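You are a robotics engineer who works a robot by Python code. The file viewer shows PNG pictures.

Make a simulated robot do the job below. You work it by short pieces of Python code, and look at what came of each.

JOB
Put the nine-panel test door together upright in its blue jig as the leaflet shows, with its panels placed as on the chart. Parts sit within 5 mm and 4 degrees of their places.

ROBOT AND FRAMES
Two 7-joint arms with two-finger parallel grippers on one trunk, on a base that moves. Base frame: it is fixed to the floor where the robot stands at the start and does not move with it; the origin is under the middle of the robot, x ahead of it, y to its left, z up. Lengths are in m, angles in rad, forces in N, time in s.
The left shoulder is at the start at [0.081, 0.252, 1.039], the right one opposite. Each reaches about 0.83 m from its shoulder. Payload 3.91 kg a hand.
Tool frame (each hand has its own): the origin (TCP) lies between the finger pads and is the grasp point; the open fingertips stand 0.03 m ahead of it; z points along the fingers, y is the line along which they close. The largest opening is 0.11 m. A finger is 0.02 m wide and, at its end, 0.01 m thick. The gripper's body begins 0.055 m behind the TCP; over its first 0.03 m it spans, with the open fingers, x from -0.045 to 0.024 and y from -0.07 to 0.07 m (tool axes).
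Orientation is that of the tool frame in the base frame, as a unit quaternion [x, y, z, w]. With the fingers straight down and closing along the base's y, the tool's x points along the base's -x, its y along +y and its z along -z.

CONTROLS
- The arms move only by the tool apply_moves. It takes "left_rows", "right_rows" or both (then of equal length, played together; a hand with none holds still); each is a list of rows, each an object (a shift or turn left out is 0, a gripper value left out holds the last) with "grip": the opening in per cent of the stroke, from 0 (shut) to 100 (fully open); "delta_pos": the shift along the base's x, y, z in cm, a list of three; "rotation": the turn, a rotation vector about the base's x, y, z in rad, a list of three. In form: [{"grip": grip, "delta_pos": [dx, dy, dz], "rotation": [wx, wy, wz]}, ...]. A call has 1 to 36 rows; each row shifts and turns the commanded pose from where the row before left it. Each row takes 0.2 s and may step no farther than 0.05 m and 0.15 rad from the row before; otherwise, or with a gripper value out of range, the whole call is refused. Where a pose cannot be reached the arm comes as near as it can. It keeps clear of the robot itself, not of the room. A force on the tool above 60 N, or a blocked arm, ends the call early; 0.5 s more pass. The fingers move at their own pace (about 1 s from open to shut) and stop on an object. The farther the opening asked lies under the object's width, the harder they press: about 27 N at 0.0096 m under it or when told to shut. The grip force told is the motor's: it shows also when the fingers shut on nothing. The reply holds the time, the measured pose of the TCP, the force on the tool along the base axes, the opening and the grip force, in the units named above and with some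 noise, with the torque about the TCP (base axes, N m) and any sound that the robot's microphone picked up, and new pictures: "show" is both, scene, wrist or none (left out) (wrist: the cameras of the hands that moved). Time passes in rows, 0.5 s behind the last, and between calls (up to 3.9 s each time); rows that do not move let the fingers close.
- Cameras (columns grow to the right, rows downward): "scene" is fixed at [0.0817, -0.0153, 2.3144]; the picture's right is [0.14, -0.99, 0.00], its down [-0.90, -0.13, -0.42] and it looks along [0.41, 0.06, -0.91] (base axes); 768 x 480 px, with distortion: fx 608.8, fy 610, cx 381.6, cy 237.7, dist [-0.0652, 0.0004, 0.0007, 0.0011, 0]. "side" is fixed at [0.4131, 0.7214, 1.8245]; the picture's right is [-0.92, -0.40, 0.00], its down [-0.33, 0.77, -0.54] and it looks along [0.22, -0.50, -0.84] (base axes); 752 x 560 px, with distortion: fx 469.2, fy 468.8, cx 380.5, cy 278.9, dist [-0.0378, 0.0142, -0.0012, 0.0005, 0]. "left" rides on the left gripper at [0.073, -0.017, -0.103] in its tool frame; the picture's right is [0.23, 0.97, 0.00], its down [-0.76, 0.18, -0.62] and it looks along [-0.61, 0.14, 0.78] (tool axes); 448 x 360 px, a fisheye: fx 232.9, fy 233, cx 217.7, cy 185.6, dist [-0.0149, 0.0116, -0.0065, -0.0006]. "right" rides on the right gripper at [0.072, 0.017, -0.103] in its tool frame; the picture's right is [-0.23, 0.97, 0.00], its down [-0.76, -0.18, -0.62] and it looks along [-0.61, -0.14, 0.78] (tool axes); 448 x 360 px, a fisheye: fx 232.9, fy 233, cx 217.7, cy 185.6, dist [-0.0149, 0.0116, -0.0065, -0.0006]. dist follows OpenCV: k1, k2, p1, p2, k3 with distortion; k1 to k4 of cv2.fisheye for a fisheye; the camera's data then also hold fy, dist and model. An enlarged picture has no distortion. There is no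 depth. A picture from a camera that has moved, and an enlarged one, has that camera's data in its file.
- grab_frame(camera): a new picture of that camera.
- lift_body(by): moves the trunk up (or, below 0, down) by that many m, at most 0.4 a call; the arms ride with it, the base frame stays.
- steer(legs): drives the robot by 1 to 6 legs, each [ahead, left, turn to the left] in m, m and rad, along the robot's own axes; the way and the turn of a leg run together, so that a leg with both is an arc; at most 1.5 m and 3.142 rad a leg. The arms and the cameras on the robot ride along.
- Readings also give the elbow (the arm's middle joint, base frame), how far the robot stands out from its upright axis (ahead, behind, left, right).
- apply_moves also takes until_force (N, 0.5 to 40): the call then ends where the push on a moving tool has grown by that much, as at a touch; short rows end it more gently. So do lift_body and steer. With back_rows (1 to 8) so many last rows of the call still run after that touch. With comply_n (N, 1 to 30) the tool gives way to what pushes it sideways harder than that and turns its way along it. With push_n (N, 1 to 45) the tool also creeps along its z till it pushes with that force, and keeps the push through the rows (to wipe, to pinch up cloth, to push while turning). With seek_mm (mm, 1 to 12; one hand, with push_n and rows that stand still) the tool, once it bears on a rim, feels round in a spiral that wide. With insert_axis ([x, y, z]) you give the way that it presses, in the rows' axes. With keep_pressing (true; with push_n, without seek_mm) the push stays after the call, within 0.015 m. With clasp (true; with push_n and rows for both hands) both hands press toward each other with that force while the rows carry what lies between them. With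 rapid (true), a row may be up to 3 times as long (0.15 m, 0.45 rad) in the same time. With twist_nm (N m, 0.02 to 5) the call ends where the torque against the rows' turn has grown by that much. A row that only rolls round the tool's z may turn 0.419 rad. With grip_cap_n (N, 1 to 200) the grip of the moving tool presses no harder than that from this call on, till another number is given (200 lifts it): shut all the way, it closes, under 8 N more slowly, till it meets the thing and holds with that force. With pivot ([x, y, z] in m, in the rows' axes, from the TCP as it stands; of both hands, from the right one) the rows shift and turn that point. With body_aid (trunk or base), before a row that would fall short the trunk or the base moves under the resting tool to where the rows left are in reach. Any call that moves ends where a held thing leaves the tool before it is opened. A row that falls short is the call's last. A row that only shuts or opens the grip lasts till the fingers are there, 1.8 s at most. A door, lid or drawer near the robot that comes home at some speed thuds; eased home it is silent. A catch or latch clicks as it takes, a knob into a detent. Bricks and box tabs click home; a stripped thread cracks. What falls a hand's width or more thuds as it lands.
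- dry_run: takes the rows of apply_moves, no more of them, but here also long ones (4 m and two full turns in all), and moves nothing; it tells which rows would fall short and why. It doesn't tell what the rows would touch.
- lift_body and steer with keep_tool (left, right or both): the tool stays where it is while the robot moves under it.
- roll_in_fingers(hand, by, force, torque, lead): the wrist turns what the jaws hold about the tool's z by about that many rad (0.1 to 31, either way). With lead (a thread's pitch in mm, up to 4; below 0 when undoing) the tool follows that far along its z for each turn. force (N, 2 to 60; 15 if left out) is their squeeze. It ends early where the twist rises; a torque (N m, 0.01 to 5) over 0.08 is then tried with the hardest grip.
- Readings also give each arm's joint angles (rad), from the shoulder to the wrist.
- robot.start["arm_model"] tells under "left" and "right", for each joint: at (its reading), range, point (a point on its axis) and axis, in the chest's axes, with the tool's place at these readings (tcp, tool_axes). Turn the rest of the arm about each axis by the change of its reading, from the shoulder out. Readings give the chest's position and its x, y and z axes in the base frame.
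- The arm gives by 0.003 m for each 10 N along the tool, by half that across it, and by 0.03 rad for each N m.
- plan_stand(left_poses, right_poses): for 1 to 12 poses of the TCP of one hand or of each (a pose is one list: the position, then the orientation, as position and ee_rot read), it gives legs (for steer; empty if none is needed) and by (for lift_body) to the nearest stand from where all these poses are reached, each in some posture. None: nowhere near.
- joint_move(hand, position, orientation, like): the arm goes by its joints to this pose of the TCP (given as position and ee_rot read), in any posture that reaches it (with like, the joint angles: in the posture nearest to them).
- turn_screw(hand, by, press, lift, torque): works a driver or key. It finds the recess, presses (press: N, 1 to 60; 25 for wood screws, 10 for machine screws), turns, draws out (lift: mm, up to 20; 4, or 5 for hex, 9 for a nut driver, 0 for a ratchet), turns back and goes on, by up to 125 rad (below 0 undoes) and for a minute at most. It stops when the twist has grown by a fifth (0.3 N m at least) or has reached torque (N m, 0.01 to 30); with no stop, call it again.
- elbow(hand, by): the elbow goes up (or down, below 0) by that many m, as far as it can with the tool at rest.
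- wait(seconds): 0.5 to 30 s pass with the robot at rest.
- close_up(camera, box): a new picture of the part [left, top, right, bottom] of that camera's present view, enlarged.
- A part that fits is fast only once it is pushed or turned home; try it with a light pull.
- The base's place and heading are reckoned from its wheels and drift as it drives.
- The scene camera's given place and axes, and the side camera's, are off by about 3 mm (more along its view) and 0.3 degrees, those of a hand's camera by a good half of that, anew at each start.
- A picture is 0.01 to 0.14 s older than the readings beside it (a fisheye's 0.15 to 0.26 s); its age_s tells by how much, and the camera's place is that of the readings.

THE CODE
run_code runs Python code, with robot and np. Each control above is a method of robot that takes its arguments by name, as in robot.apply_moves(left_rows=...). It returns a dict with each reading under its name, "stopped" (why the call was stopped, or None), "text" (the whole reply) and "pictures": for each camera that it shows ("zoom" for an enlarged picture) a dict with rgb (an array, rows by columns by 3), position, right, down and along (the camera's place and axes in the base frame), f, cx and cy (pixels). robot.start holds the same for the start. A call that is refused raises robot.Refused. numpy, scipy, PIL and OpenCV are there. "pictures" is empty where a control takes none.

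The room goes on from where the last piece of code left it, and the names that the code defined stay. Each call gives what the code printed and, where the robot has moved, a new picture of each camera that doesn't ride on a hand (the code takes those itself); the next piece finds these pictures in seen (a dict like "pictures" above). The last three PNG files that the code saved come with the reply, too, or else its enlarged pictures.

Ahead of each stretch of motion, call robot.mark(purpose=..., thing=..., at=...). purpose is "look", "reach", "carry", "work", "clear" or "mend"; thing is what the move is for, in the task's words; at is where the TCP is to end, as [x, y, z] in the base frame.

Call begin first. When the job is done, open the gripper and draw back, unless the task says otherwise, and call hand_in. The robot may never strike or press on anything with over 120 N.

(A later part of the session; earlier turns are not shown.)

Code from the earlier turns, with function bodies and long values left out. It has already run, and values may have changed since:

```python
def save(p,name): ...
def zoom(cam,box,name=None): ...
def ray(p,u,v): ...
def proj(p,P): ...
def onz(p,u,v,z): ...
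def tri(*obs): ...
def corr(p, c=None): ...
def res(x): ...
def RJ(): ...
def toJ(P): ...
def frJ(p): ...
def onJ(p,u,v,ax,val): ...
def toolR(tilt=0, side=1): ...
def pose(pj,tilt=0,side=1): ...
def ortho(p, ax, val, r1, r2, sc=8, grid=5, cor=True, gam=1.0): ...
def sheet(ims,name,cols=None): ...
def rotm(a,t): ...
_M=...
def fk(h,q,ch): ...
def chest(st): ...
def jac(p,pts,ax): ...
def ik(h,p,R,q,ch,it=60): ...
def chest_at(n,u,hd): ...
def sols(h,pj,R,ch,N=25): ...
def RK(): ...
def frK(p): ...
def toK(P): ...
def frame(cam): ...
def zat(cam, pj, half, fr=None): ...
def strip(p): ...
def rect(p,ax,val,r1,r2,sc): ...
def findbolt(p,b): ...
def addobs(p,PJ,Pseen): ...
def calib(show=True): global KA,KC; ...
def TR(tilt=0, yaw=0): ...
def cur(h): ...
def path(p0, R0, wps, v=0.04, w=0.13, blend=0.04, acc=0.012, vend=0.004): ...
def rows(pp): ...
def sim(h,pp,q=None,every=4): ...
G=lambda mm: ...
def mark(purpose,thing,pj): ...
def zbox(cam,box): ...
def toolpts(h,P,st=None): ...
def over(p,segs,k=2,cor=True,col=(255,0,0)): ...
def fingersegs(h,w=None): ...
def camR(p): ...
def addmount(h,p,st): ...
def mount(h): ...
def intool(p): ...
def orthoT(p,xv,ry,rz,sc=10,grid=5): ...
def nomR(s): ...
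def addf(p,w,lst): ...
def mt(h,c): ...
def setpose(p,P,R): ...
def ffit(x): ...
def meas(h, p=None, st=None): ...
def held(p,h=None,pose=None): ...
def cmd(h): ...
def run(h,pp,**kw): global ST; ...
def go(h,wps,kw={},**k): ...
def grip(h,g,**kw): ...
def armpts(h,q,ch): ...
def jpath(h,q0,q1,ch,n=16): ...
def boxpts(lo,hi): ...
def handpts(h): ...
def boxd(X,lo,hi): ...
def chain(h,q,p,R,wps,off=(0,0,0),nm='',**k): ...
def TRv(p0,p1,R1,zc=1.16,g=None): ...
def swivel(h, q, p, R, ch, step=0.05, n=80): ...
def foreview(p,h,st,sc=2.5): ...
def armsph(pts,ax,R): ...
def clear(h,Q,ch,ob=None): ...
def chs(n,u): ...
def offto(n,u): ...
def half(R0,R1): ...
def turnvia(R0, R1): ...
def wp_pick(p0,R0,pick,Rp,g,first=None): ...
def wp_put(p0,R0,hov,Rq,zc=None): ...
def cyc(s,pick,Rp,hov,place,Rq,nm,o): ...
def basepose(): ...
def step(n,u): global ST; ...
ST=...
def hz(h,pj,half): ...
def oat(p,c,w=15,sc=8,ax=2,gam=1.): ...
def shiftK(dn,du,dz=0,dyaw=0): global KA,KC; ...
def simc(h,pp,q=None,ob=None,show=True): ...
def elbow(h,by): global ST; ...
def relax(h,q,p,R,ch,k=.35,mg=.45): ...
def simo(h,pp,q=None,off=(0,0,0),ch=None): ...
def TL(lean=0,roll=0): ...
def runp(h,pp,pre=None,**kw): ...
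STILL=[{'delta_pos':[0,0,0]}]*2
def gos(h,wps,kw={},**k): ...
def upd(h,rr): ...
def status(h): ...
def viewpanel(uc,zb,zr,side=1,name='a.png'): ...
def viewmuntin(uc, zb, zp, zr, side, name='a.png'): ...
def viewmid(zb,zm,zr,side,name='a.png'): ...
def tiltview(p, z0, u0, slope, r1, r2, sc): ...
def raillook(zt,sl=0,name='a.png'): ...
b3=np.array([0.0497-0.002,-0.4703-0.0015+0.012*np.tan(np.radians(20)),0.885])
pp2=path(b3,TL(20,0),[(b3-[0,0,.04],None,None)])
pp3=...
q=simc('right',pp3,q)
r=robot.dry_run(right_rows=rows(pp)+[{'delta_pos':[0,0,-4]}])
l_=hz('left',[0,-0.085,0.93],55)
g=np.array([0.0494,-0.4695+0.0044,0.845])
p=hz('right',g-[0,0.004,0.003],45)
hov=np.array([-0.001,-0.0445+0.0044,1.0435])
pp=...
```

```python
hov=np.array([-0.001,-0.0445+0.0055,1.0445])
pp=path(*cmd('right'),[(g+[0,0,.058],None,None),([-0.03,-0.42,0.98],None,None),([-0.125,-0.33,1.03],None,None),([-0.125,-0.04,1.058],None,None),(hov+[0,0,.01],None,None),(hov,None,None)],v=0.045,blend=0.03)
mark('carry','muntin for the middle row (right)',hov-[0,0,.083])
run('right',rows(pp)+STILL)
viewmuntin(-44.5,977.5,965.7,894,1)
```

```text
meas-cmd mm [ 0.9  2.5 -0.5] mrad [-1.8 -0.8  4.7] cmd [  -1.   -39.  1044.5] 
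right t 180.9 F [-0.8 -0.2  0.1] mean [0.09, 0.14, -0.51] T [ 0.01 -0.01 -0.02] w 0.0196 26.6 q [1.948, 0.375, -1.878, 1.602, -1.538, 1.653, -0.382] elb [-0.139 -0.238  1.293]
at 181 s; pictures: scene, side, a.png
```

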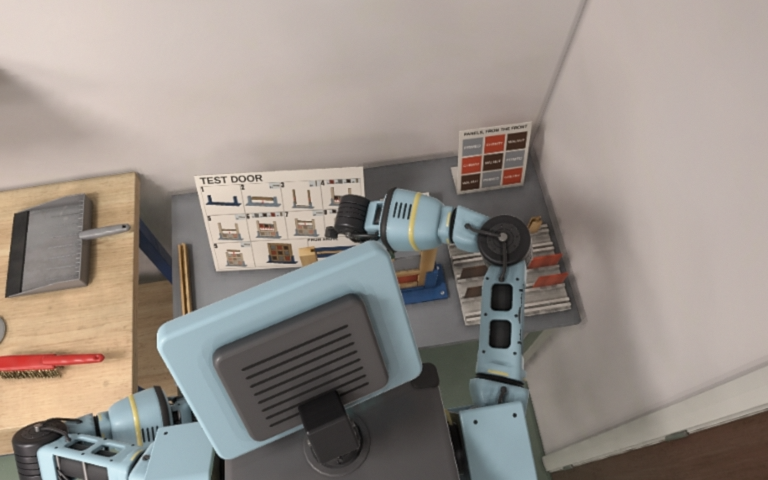

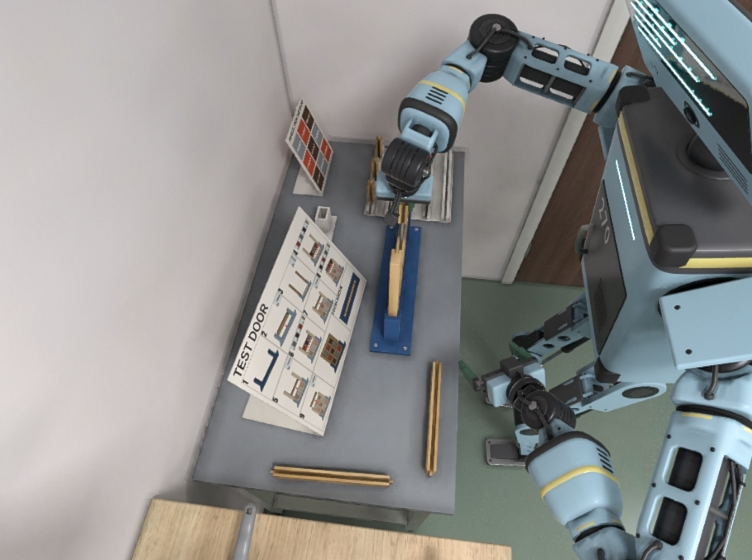

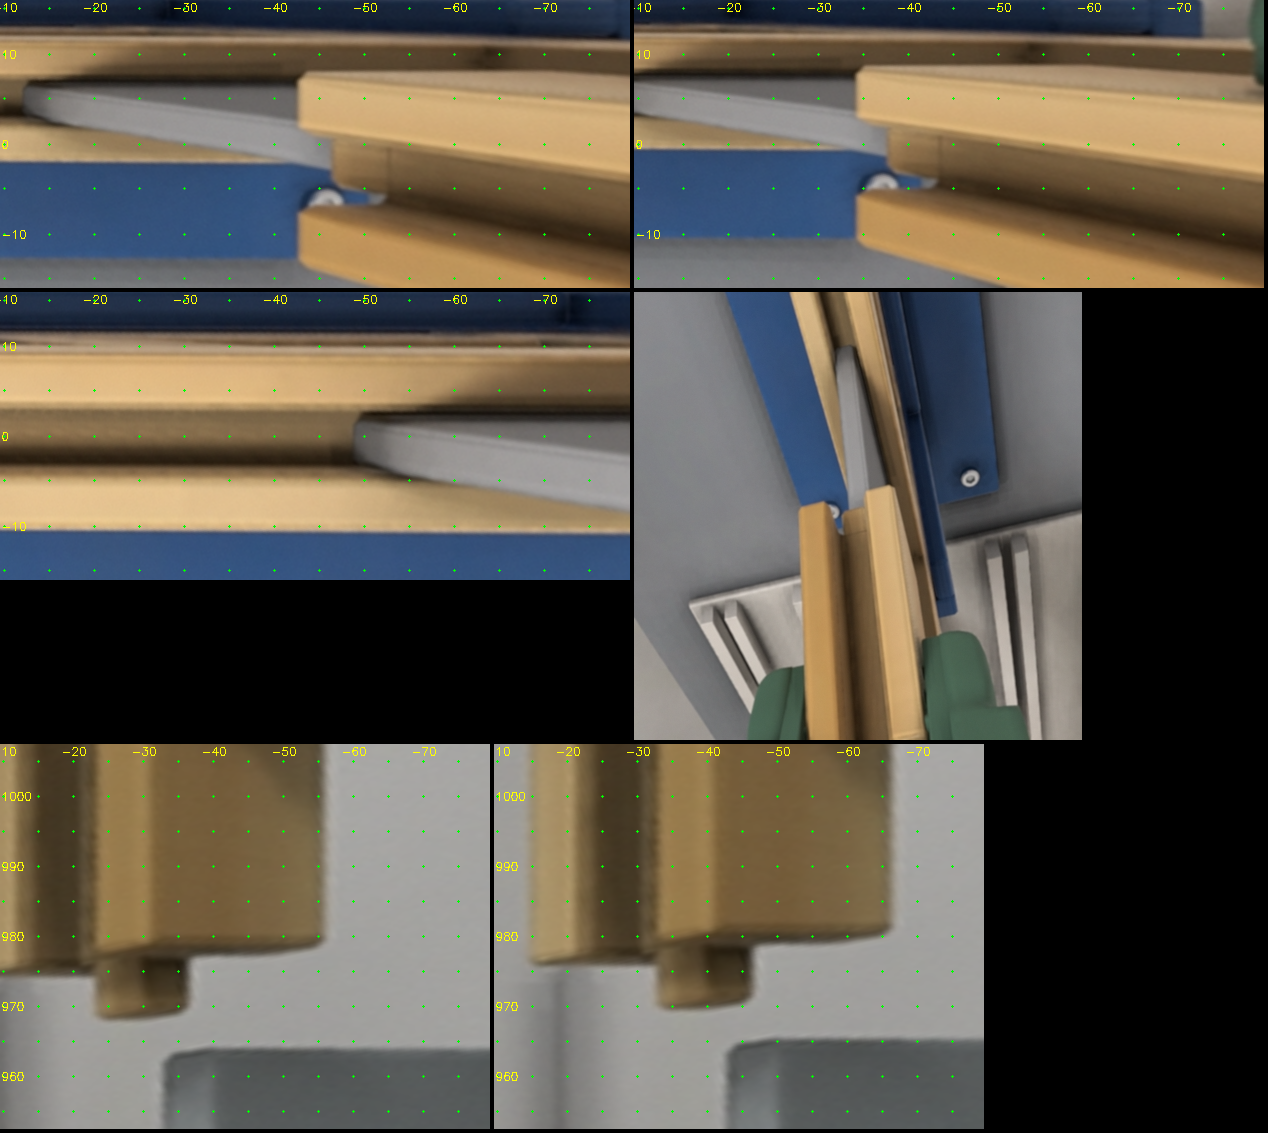

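```python
go('right',[([-0.0004,-0.0398,1.038],None,None),([-0.0004,-0.040,0.972],None,None),([-0.0004,-0.0416,0.9645],None,None),([-0.0004,-0.0416,0.958],None,None)],kw=dict(until_force=4),v=0.012,blend=0.003,acc=0.003,vend=0.002)
l_=hz('left',[0,-0.046,0.93],60); p=hz('right',[0,-0.046,0.9],50)
sheet([ortho(l_,0,-10,(-100,10),(875,985),7),ortho(l_,0,-3,(-100,10),(875,985),7),ortho(p,2,894,(-70,0),(-16,16),9)],'a.png',2)
```

```text
!! stopped: stopped in row 10 (right hand): the force on the tool changed by as much as was asked; the commanded pose now  of 10
   row fraction 0.3 row mm [ 0.   0.  -3.3]
    meas-cmd mm [ 2.6  0.2 -0.4] mrad [-0.2  0.3  4.5] cmd [ -0.4 -41.6 960.3] 
right t 185.2 F [ 0.3 -0.2  0.5] mean None T [ 0.03 -0.01  0.02] w 0.0196 26.9 q [1.817, 0.349, -1.96, 1.548, -1.641, 1.527, -0.367] elb [-0.133 -0.233  1.248]
at 185 s; pictures: scene, side, a.png
```

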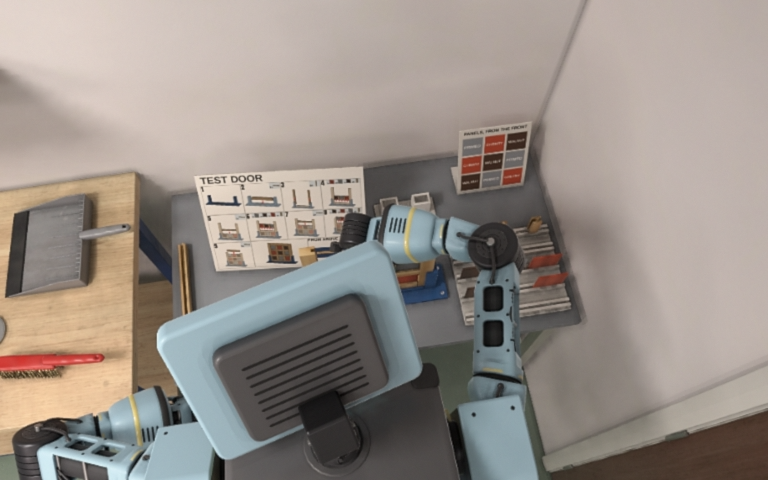

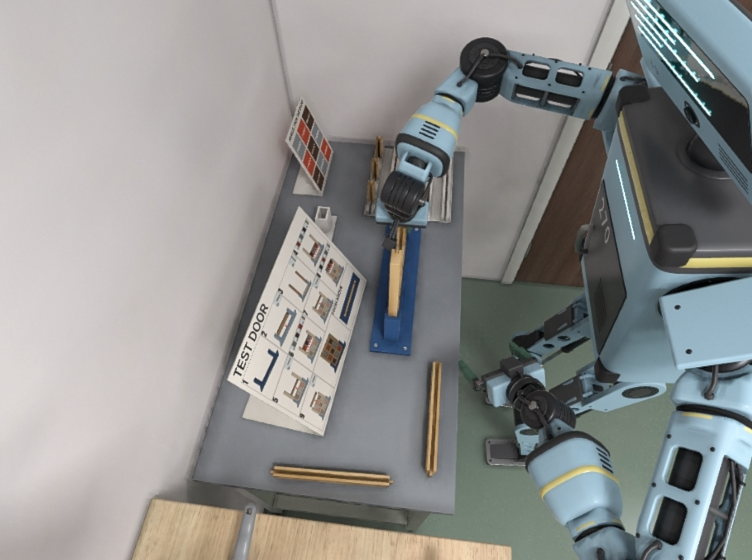

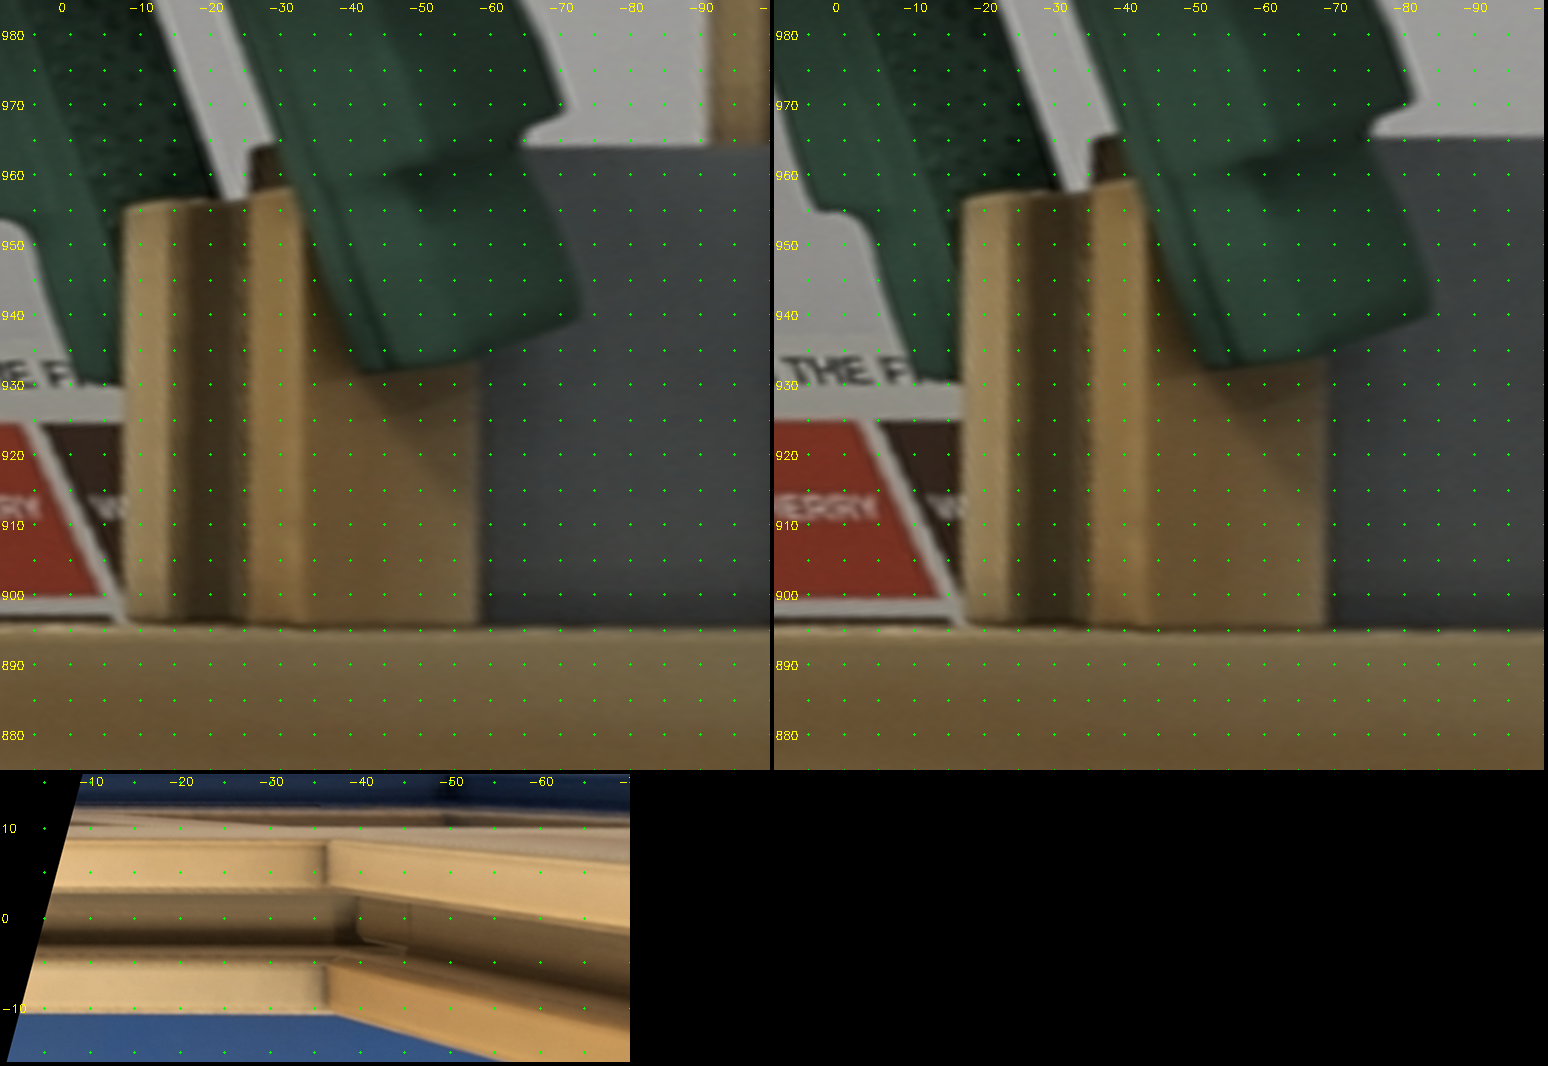

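```python
c2=np.array([-0.060-0.001,-0.4707-0.001+0.022,0.885])
pp=path(*cmd('right'),[([-0.001,-0.0416,1.018],None,None),([-0.125,-0.06,1.018],TL(20,0),G(32)),([-0.125,-0.30,0.98],None,None),([c2[0],c2[1],0.925],TL(8,0),None),(c2,None,None)],v=0.045,blend=0.04)
q=simc('right',pp); print([ (p[0]*1000).round(0) for p in pp[:6]])
g=c2-[0,0,.042]
q=simc('right',path(c2,TL(8,0),[(g,None,None)]),q)
hov=np.array([0.0005,0.056,0.983])
def c2path(g):
    return path(g,TL(8,0),[(g+[0,0,.06],TL(8,0),None),([-0.135,-0.36,0.98],TL(5,35),None),([-0.14,-0.16,1.0],TL(0,95),None),([-0.115,0.02,1.0],TL(-8,152),None),([-0.03,0.044,1.0],TL(-8,176),None),([0.0005,0.05,0.998],TL(-8,180),None),(hov,None,None)],v=0.045,w=0.145,blend=0.04)
pp2=c2path(g); q2=simc('right',pp2,q)
Q,E,W,er=simo('right',pp2,q); print(Q[:,6].round(2)); print(_M['right']['rng'])
simc('right',path(hov,TL(-8,180),[([0.0005,0.056,0.966],None,None),([0.0005,0.0695,0.966],None,None),([0.0005,0.0695,0.962],None,None)]),q2)
```

```text
n 17 q [ 1.71  1.26 -2.03  1.47 -1.69  1.1  -1.29] elb [-0.33 -0.45  1.22] err 0.000 {'stL': (67, 24), 'stR': (48, 44), 'wall': (35, 64)} end {'stL': (491, 454), 'stR': (213, 173), 'wall': (38, 64)}
[array([ -0., -42., 960.]), array([ -1., -42., 972.]), array([  -2.,  -42., 1000.]), array([ -35.,  -47., 1018.]), array([ -77.,  -53., 1018.]), array([-116.,  -69., 1016.])]
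  n 3 q [ 1.59  1.2  -2.01  1.39 -1.69  1.   -1.29] elb [-0.32 -0.44  1.2 ] err 0.000 {'stL': (491, 454), 'stR': (213, 173), 'wall': (38, 64)} end {'stL': (491, 454), 'stR': (213, 173), 'wall': (44, 64)}
  n 27 q [ 1.69  0.39 -1.68  1.58 -1.59  1.3   2.75] elb [-0.14 -0.24  1.22] err 0.000 {'stL': (50, 29), 'stR': (57, 27), 'wall': (27, 64)} end {'stL': (50, 29), 'stR': (57, 62), 'wall': (254, 489)}
[-1.29 -1.29 -1.28 -1.16 -0.96 -0.75 -0.55 -0.34 -0.13  0.09  0.32  0.54  0.76  0.99  1.21  1.41  1.6   1.79  1.97  2.16  2.33  2.49  2.61  2.68
  2.74  2.76  2.75  2.75]
[[-1.1519  2.9671]
 [-0.4014  2.5656]
 [-2.5656  2.5656]
 [ 0.0349  2.5133]
 [-2.8623  2.8623]
 [-2.0071  2.0071]
 [-3.002   3.002 ]]
  n 3 q [ 1.66  0.35 -1.7   1.54 -1.61  1.27  2.76] elb [-0.14 -0.23  1.2 ] err 0.000 {'stL': (30, 15), 'stR': (46, 60), 'wall': (254, 489)} end {'stL': (30, 15), 'stR': (46, 74), 'wall': (267, 503)}
at 185 s; pictures: none, as the robot has not moved
```

```python
pp=path(*cmd('right'),[([-0.001,-0.0416,1.018],None,None),([-0.125,-0.06,1.018],TL(20,0),G(32)),([-0.12,-0.30,0.975],None,None),([c2[0],c2[1],0.92],TL(8,0),None),(c2,None,None)],v=0.045,blend=0.04)
mark('reach','cherry panel for the middle row (left)',c2-[0,0,.042])
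run('right',[{'grip':G(42)}]+rows(pp)+STILL[:1])
p=hz('right',[-0.060,-0.46,0.843],60); l_=hz('left',[0,-0.06,0.93],60)
sheet([ortho(p,2,843,(-520,-420),(-80,-40),9),ortho(l_,0,-10,(-130,0),(880,980),5),p['rgb']],'a.png',2)
```

```text
meas-cmd mm [ 2.2  0.8 -0.6] mrad [ 3.5 -0.4  7.9] cmd [ -61.  -449.7  885. ] 
right t 189.5 F [-0.3  0.7 -0.4] mean None T [-0.   -0.01  0.02] w 0.0317 0.1 q [1.756, 1.239, -2.101, 1.466, -1.663, 1.072, -1.29] elb [-0.324 -0.449  1.227]
at 190 s; pictures: scene, side, a.png
```

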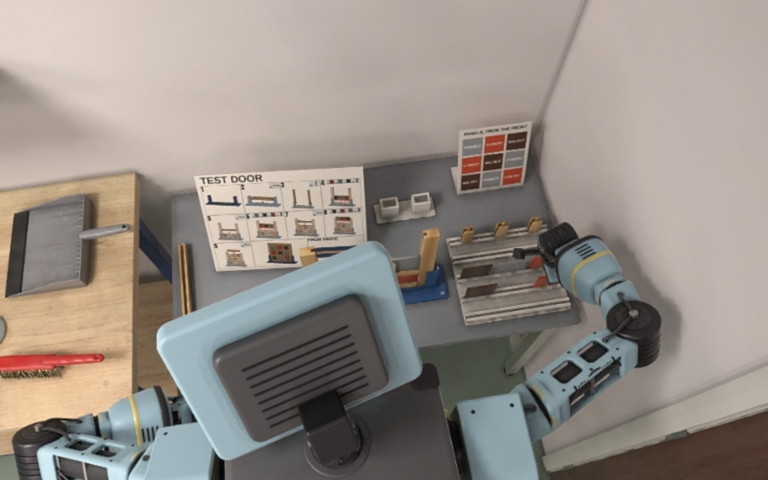

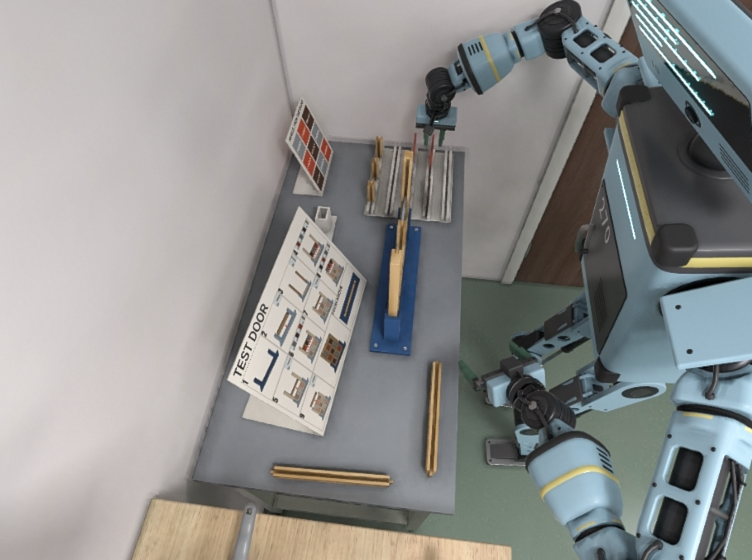

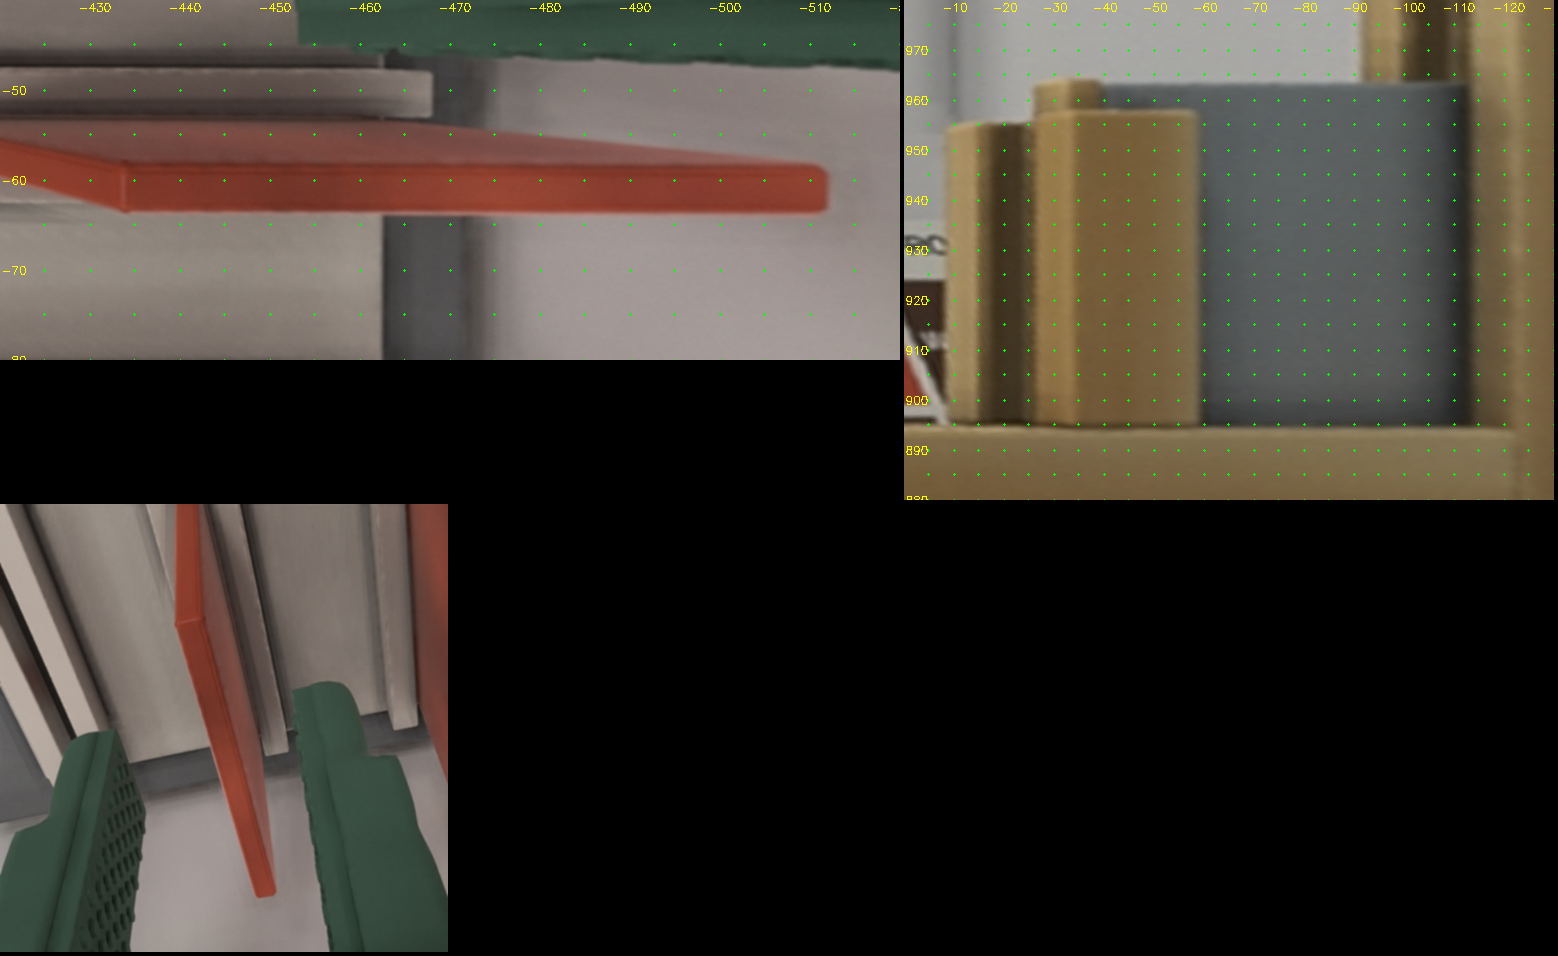

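```python
g=np.array([-0.0608,-0.451,0.843])
go('right',[(g,None,None)],v=0.025)
grip('right',0)
assert 0.003<ST['right_gripper_width']<0.007
def c2path(g):
    return path(g,TL(8,0),[(g+[0,0,.055],TL(8,0),None),([-0.125,-0.35,0.975],TL(5,35),None),([-0.14,-0.16,1.0],TL(0,95),None),([-0.115,0.02,1.0],TL(-8,152),None),([-0.03,0.044,1.0],TL(-8,176),None),([0.0005,0.05,0.998],TL(-8,180),None),(hov,None,None)],v=0.045,w=0.145,blend=0.04)
pp=c2path(g); simc('right',pp); print([ (p[0]*1000).round(0) for p in pp[:6]])
mark('carry','cherry panel for the middle row (left)',[0,0.069,0.963])
run('right',rows(pp)+STILL)
p,p2=viewpanel(78,903,894,-1)
l_=hz('left',[0,0.08,0.92],70)
sheet([ortho(l_,0,-3,(20,140),(870,990),6),p['rgb']],'b.png')
```

```text
meas-cmd mm [1.8 1.4 0.7] mrad [5.1 0.8 7.8] cmd [ -60.8 -451.   843. ] 
right t 190.5 F [-0.4  0.2 -0.1] mean None T [0.01 0.02 0.02] w 0.0317 0.1 q [1.677, 1.171, -2.149, 1.377, -1.628, 0.955, -1.297] elb [-0.308 -0.441  1.214]
    meas-cmd mm [1.9 1.5 0.7] mrad [ 3.5 -0.4  7.9] cmd [ -60.8 -451.   843. ] 
right t 191.2 F [ 1.  -0.2  0.1] mean [-0.01, -0.01, 0.16] T [ 0.   -0.03 -0.04] w 0.0051 26.9 q [1.677, 1.171, -2.149, 1.377, -1.628, 0.955, -1.297] elb [-0.308 -0.441  1.214]
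  n 27 q [ 1.72  0.39 -1.73  1.57 -1.56  1.27  2.75] elb [-0.14 -0.24  1.22] err 0.000 {'stL': (50, 29), 'stR': (60, 27), 'wall': (29, 63)} end {'stL': (50, 29), 'stR': (60, 62), 'wall': (254, 489)}
[array([ -61., -451.,  843.]), array([ -61., -451.,  855.]), array([ -62., -450.,  884.]), array([ -71., -434.,  910.]), array([ -86., -412.,  928.]), array([-101., -388.,  946.])]
    meas-cmd mm [ 0.5  1.6 -0.2] mrad [-0.7  0.5  0.7] cmd [  0.5  56.  983. ] 
right t 197.3 F [-0.3 -0.5  0. ] mean [0.17, 0.18, -0.39] T [-0.01 -0.05 -0.01] w 0.0051 27.1 q [1.782, 0.368, -1.808, 1.562, -1.496, 1.213, 2.744] elb [-0.137 -0.238  1.244]
at 197 s; pictures: scene, side, a.png, b.png
```

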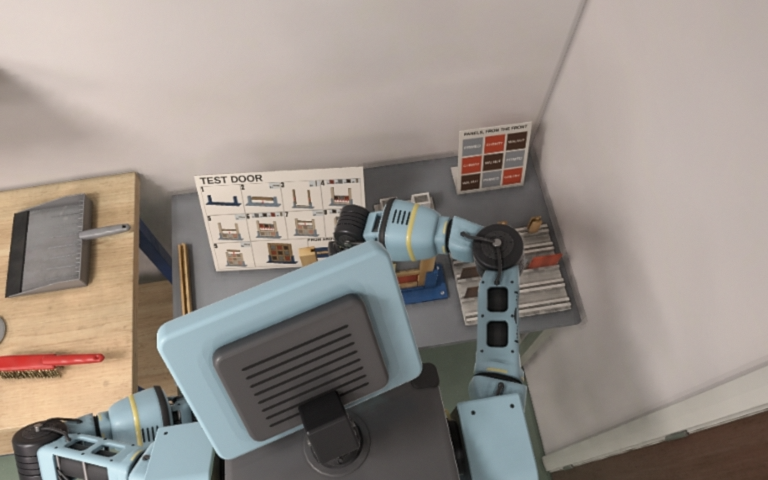

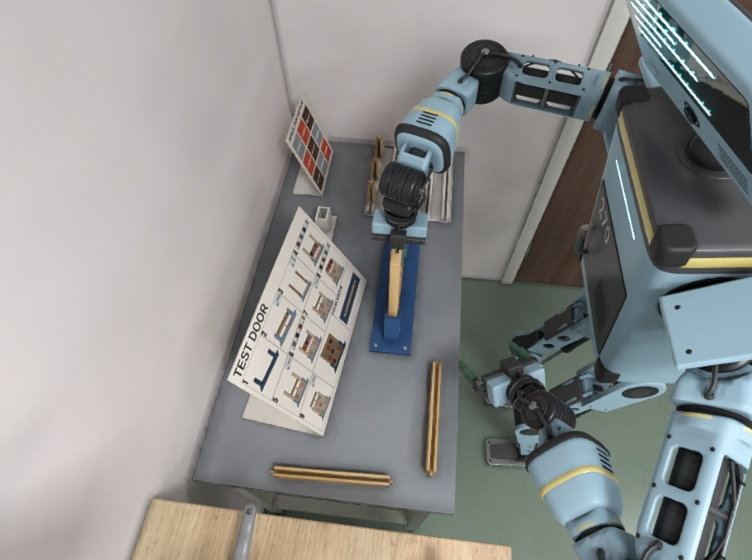

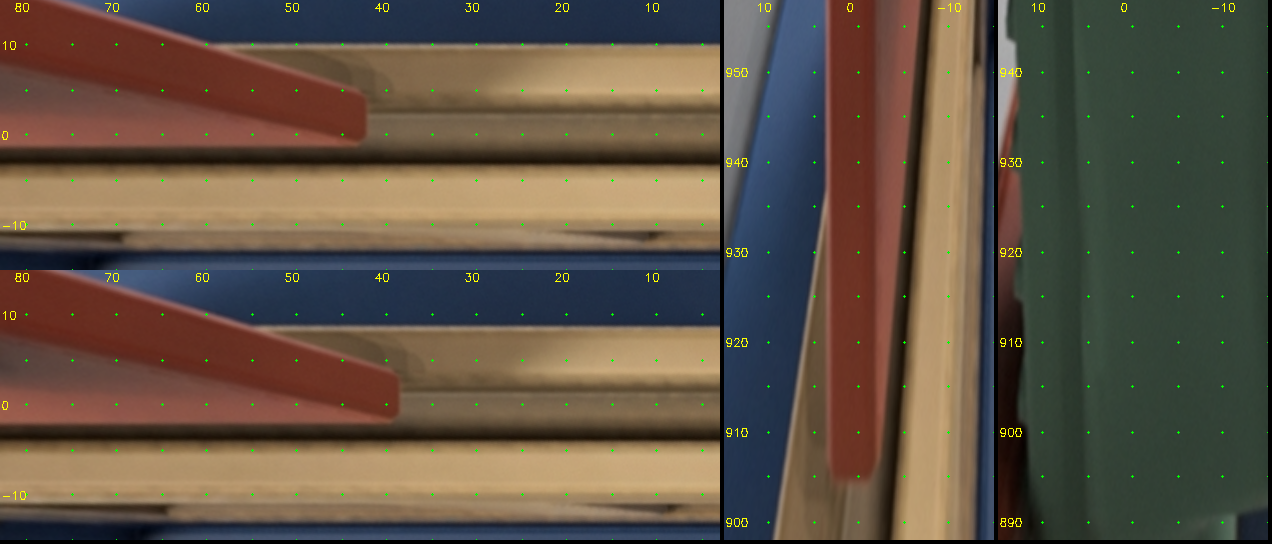

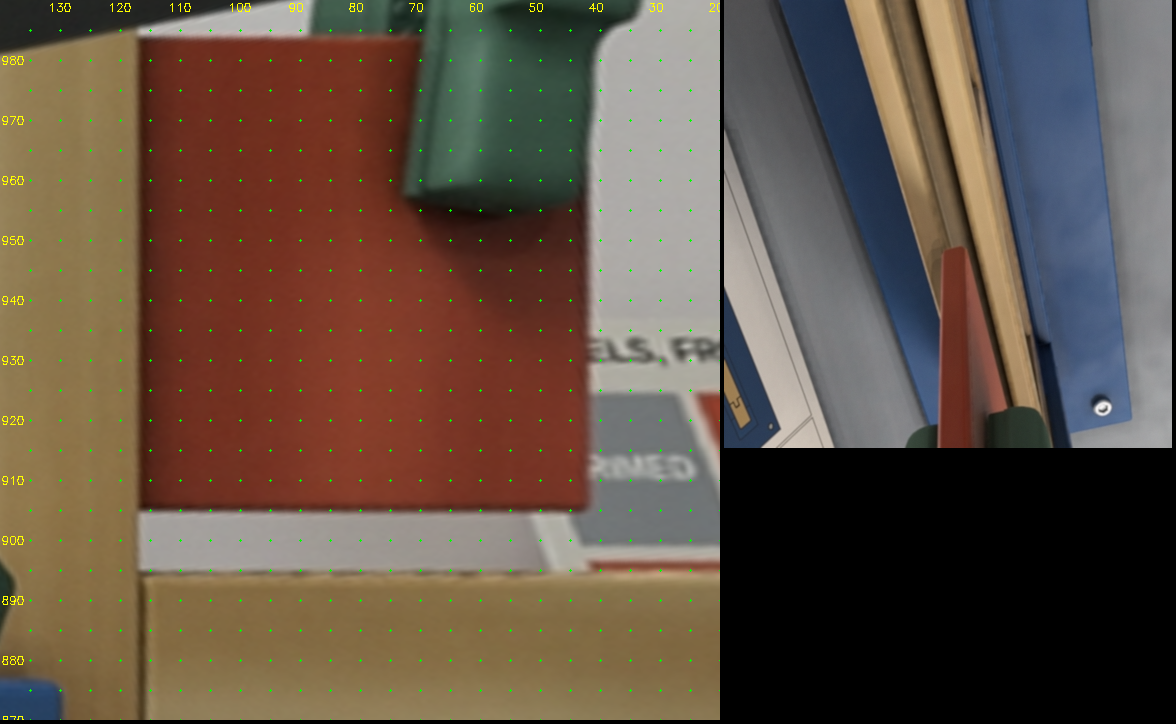

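```python
go('right',[([-0.0003,0.056,0.978],None,None),([-0.0003,0.056,0.9665],None,None),([-0.0003,0.0678,0.9665],None,None),([-0.0003,0.0678,0.9615],None,None)],kw=dict(until_force=4),v=0.008,blend=0.002,acc=0.003,vend=0.002)
l_=hz('left',[0,0.08,0.92],70); p=hz('right',[0,0.05,0.9],50)
sheet([ortho(l_,0,-3,(20,140),(870,990),6),ortho(p,2,894,(20,90),(-16,16),9)],'a.png')
```

```text
!! stopped: stopped in row 6 (right hand): the force on the tool changed by as much as was asked; the commanded pose now l of 6
   row fraction 0.01 row mm [ 0.   0.  -2.9]
    meas-cmd mm [ 2.4  2.6 -0.2] mrad [-1.9  2.1  0.8] cmd [ -0.3  67.8 964.4] 
right t 199.4 F [ 0.1 -1.2 -0.4] mean None T [-0.03  0.02 -0.03] w 0.0051 27.4 q [1.749, 0.33, -1.819, 1.527, -1.52, 1.19, 2.754] elb [-0.133 -0.219  1.23 ]
at 199 s; pictures: scene, side, a.png
```

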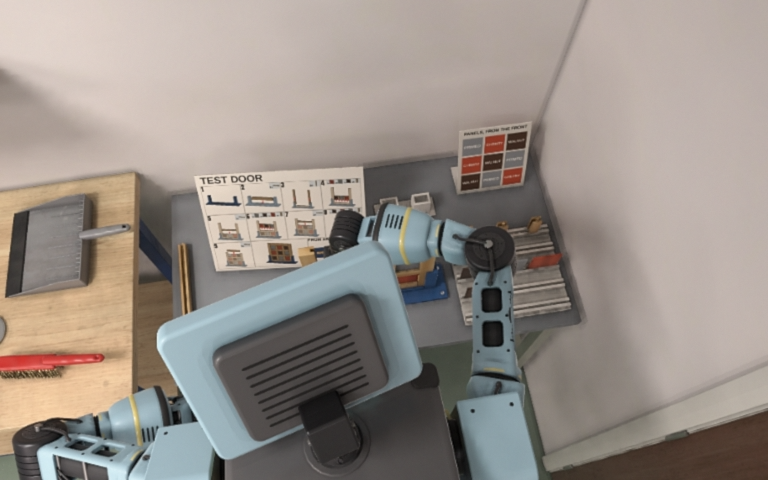

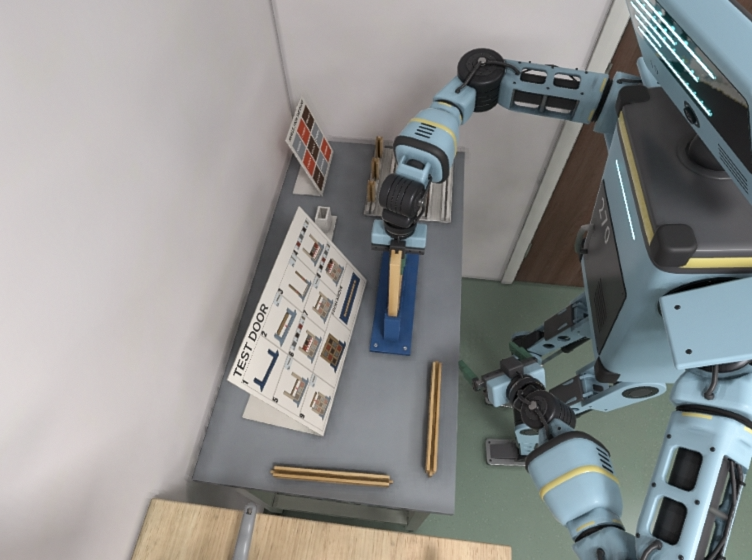

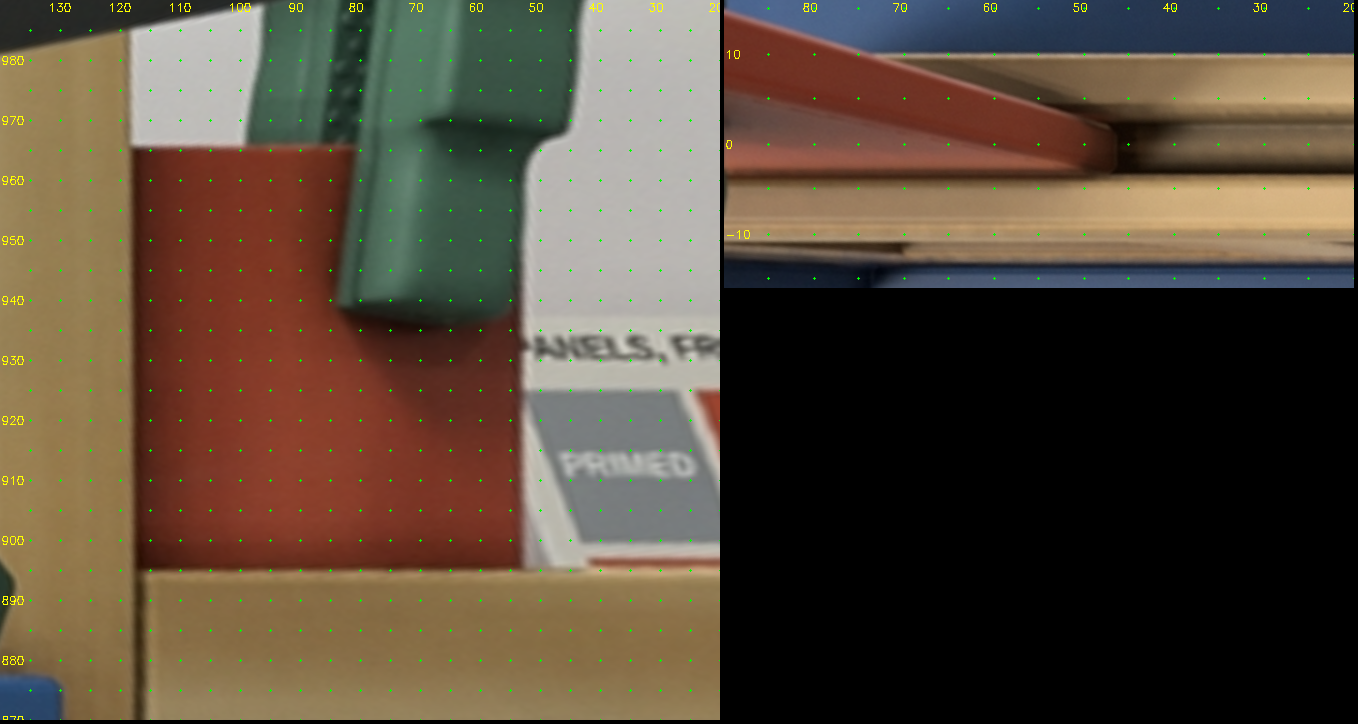

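```python
a1=np.array([0.105,-0.2797,0.885])
pp=path(*cmd('right'),[([-0.0003,0.06,1.018],TL(-8,180),None),([-0.125,0.02,1.018],TL(-3,155),G(38)),([-0.125,-0.2,1.0],TL(0,158),None),([-0.03,-0.285,0.965],TL(0,178),None),([a1[0],a1[1],0.92],TL(0,180),None),(a1,None,None)],v=0.045,blend=0.04)
q=simc('right',pp); print([ (p[0]*1000).round(0) for p in pp[:6]]); Q,E,W,er=simo('right',pp); print(Q[:,6].round(2))
g=a1-[0,0,.04]
q=simc('right',path(a1,TL(0,180),[(g,None,None)]),q)
hov=np.array([0.0,0.0445,1.0445])
def a1path(g): return path(g,TL(0,180),[(g+[0,0,.05],TL(0,180),None),([-0.02,-0.28,0.985],TL(0,178),None),([-0.125,-0.21,1.03],TL(0,158),None),([-0.125,0.02,1.055],TL(0,155),None),(hov+[0,0,.01],TL(0,180),None),(hov,None,None)],v=0.045,blend=0.035)
pp2=a1path(g); q2=simc('right',pp2,q); Q,E,W,er=simo('right',pp2,q); print(Q[:,6].round(2)); print([ (p[0]*1000).round(0) for p in pp2[:8]])
simc('right',path(hov,TL(0,180),[([0.0,0.046,0.96],None,None)]),q2)
```

```text
n 19 q [ 1.62  0.64 -1.91  0.9  -1.39  1.17  1.81] elb [-0.18 -0.32  1.19] err 0.000 {'stL': (33, 17), 'stR': (58, 24), 'wall': (55, 166)} end {'stL': (354, 355), 'stR': (80, 77), 'wall': (172, 171)}
[array([ -0.,  68., 964.]), array([ -0.,  66., 977.]), array([  -3.,   61., 1006.]), array([ -29.,   51., 1018.]), array([ -65.,   39., 1018.]), array([ -99.,   27., 1018.])]
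[2.76 2.76 2.77 2.74 2.72 2.7  2.66 2.6  2.51 2.4  2.29 2.2  2.18 2.16 2.12 2.04 1.94 1.85 1.82 1.81]
  n 3 q [ 1.53  0.59 -1.9   0.78 -1.38  1.11  1.76] elb [-0.17 -0.3   1.17] err 0.000 {'stL': (351, 355), 'stR': (70, 77), 'wall': (172, 171)} end {'stL': (351, 355), 'stR': (70, 77), 'wall': (186, 171)}
  n 19 q [ 1.96  0.34 -1.86  1.58 -1.38  1.35  2.77] elb [-0.14 -0.22  1.3 ] err 0.000 {'stL': (83, 36), 'stR': (70, 30), 'wall': (52, 170)} end {'stL': (83, 36), 'stR': (126, 84), 'wall': (266, 495)}
[1.76 1.78 1.82 1.94 2.04 2.11 2.15 2.16 2.16 2.22 2.35 2.46 2.56 2.64 2.68 2.72 2.74 2.76 2.77 2.77]
[array([ 105., -280.,  845.]), array([ 105., -280.,  857.]), array([ 102., -280.,  887.]), array([  74., -280.,  917.]), array([  39., -280.,  943.]), array([   3., -280.,  968.]), array([ -33., -270.,  990.]), array([ -68., -248., 1005.])]
  n 5 q [ 1.84  0.3  -1.96  1.53 -1.48  1.21  2.78] elb [-0.13 -0.21  1.26] err 0.000 {'stL': (34, 29), 'stR': (68, 67), 'wall': (266, 495)} end {'stL': (34, 29), 'stR': (68, 68), 'wall': (275, 497)}
at 199 s; pictures: none, as the robot has not moved
```

```python
mark('reach','muntin for the middle row (left)',a1-[0,0,.04])
run('right',[{'grip':G(32)}]+rows(pp)+STILL[:1])
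p=hz('right',[0.105,-0.2797,0.842],45); l_=hz('left',[0,0.03,0.93],90)
sheet([oat(p,[0.105,-0.2797,0.842],25,9),p['rgb'],ortho(l_,0,-3,(-130,140),(870,990),4)],'a.png',2)
```

```text
meas-cmd mm [1.7 2.1 0.2] mrad [-2.8  0.4  4.2] cmd [ 105.  -279.7  885. ] 
right t 204.3 F [-0.4  0.2 -0.9] mean None T [-0.03 -0.03 -0.01] w 0.0381 0.0 q [1.604, 0.635, -1.881, 0.885, -1.41, 1.178, 1.806] elb [-0.177 -0.315  1.19 ]
at 204 s; pictures: scene, side, a.png
```

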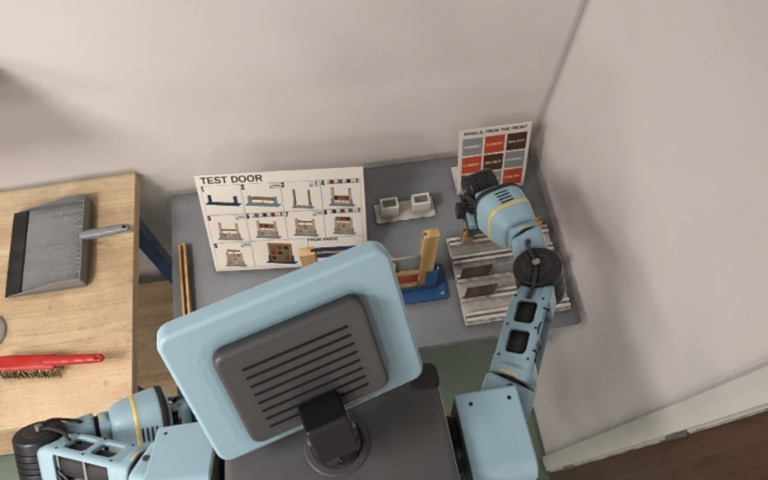

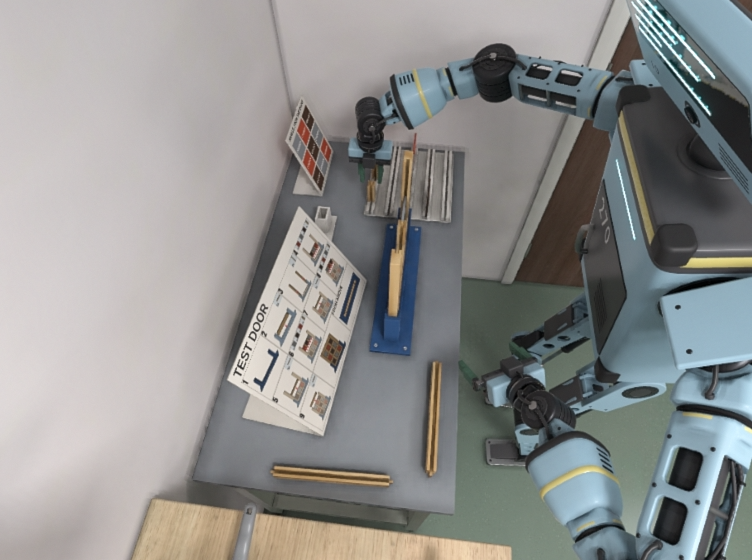

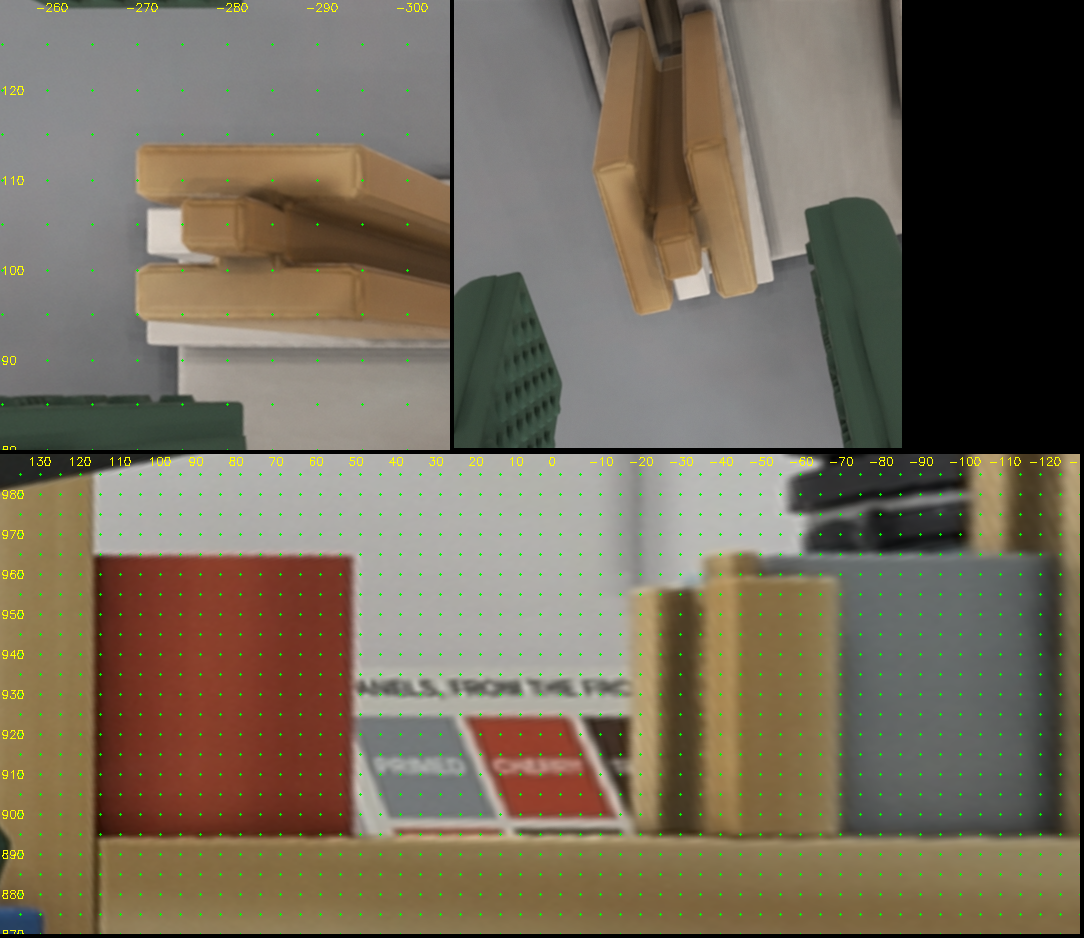

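```python
g=np.array([0.1043,-0.2823,0.845])
go('right',[(g,None,None)],v=0.025)
grip('right',0)
assert 0.016<ST['right_gripper_width']<0.022
hov=np.array([-0.0003,0.0425,1.0445])
pp=a1path(g); simc('right',pp)
mark('carry','muntin for the middle row (left)',[0,0.045,0.961])
run('right',rows(pp)+STILL)
viewmuntin(43,978,965.7,894,-1)
```

```text
meas-cmd mm [2.2 2.3 1.3] mrad [ 0.  -0.   4.2] cmd [ 104.3 -282.3  845. ] 
right t 205.4 F [ 0.1 -0.3  0.1] mean None T [-0.03  0.04 -0.02] w 0.0381 0.1 q [1.518, 0.578, -1.868, 0.761, -1.396, 1.127, 1.744] elb [-0.174 -0.301  1.162]
    meas-cmd mm [2.2 2.5 0.9] mrad [ 0.  -0.   4.2] cmd [ 104.3 -282.3  845. ] 
right t 206.2 F [-0.7  0.3  0.8] mean [0.04, 0.22, 0.25] T [-0.02  0.04  0.03] w 0.0196 26.7 q [1.518, 0.576, -1.868, 0.761, -1.396, 1.126, 1.744] elb [-0.174 -0.301  1.162]
  n 19 q [ 1.95  0.35 -1.84  1.58 -1.4   1.36  2.77] elb [-0.14 -0.23  1.29] err 0.000 {'stL': (85, 37), 'stR': (72, 30), 'wall': (52, 168)} end {'stL': (85, 37), 'stR': (125, 83), 'wall': (264, 493)}
    meas-cmd mm [ 1.6  1.2 -0.3] mrad [7.6 3.1 4.2] cmd [  -0.3   42.5 1044.5] 
right t 210.5 F [ 0.8 -0.8 -0.8] mean [0.1, -0.2, -0.29] T [-0.02  0.01  0.02] w 0.0196 26.9 q [1.911, 0.346, -1.799, 1.567, -1.424, 1.391, 2.759] elb [-0.138 -0.227  1.286]
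at 211 s; pictures: scene, side, a.png
```

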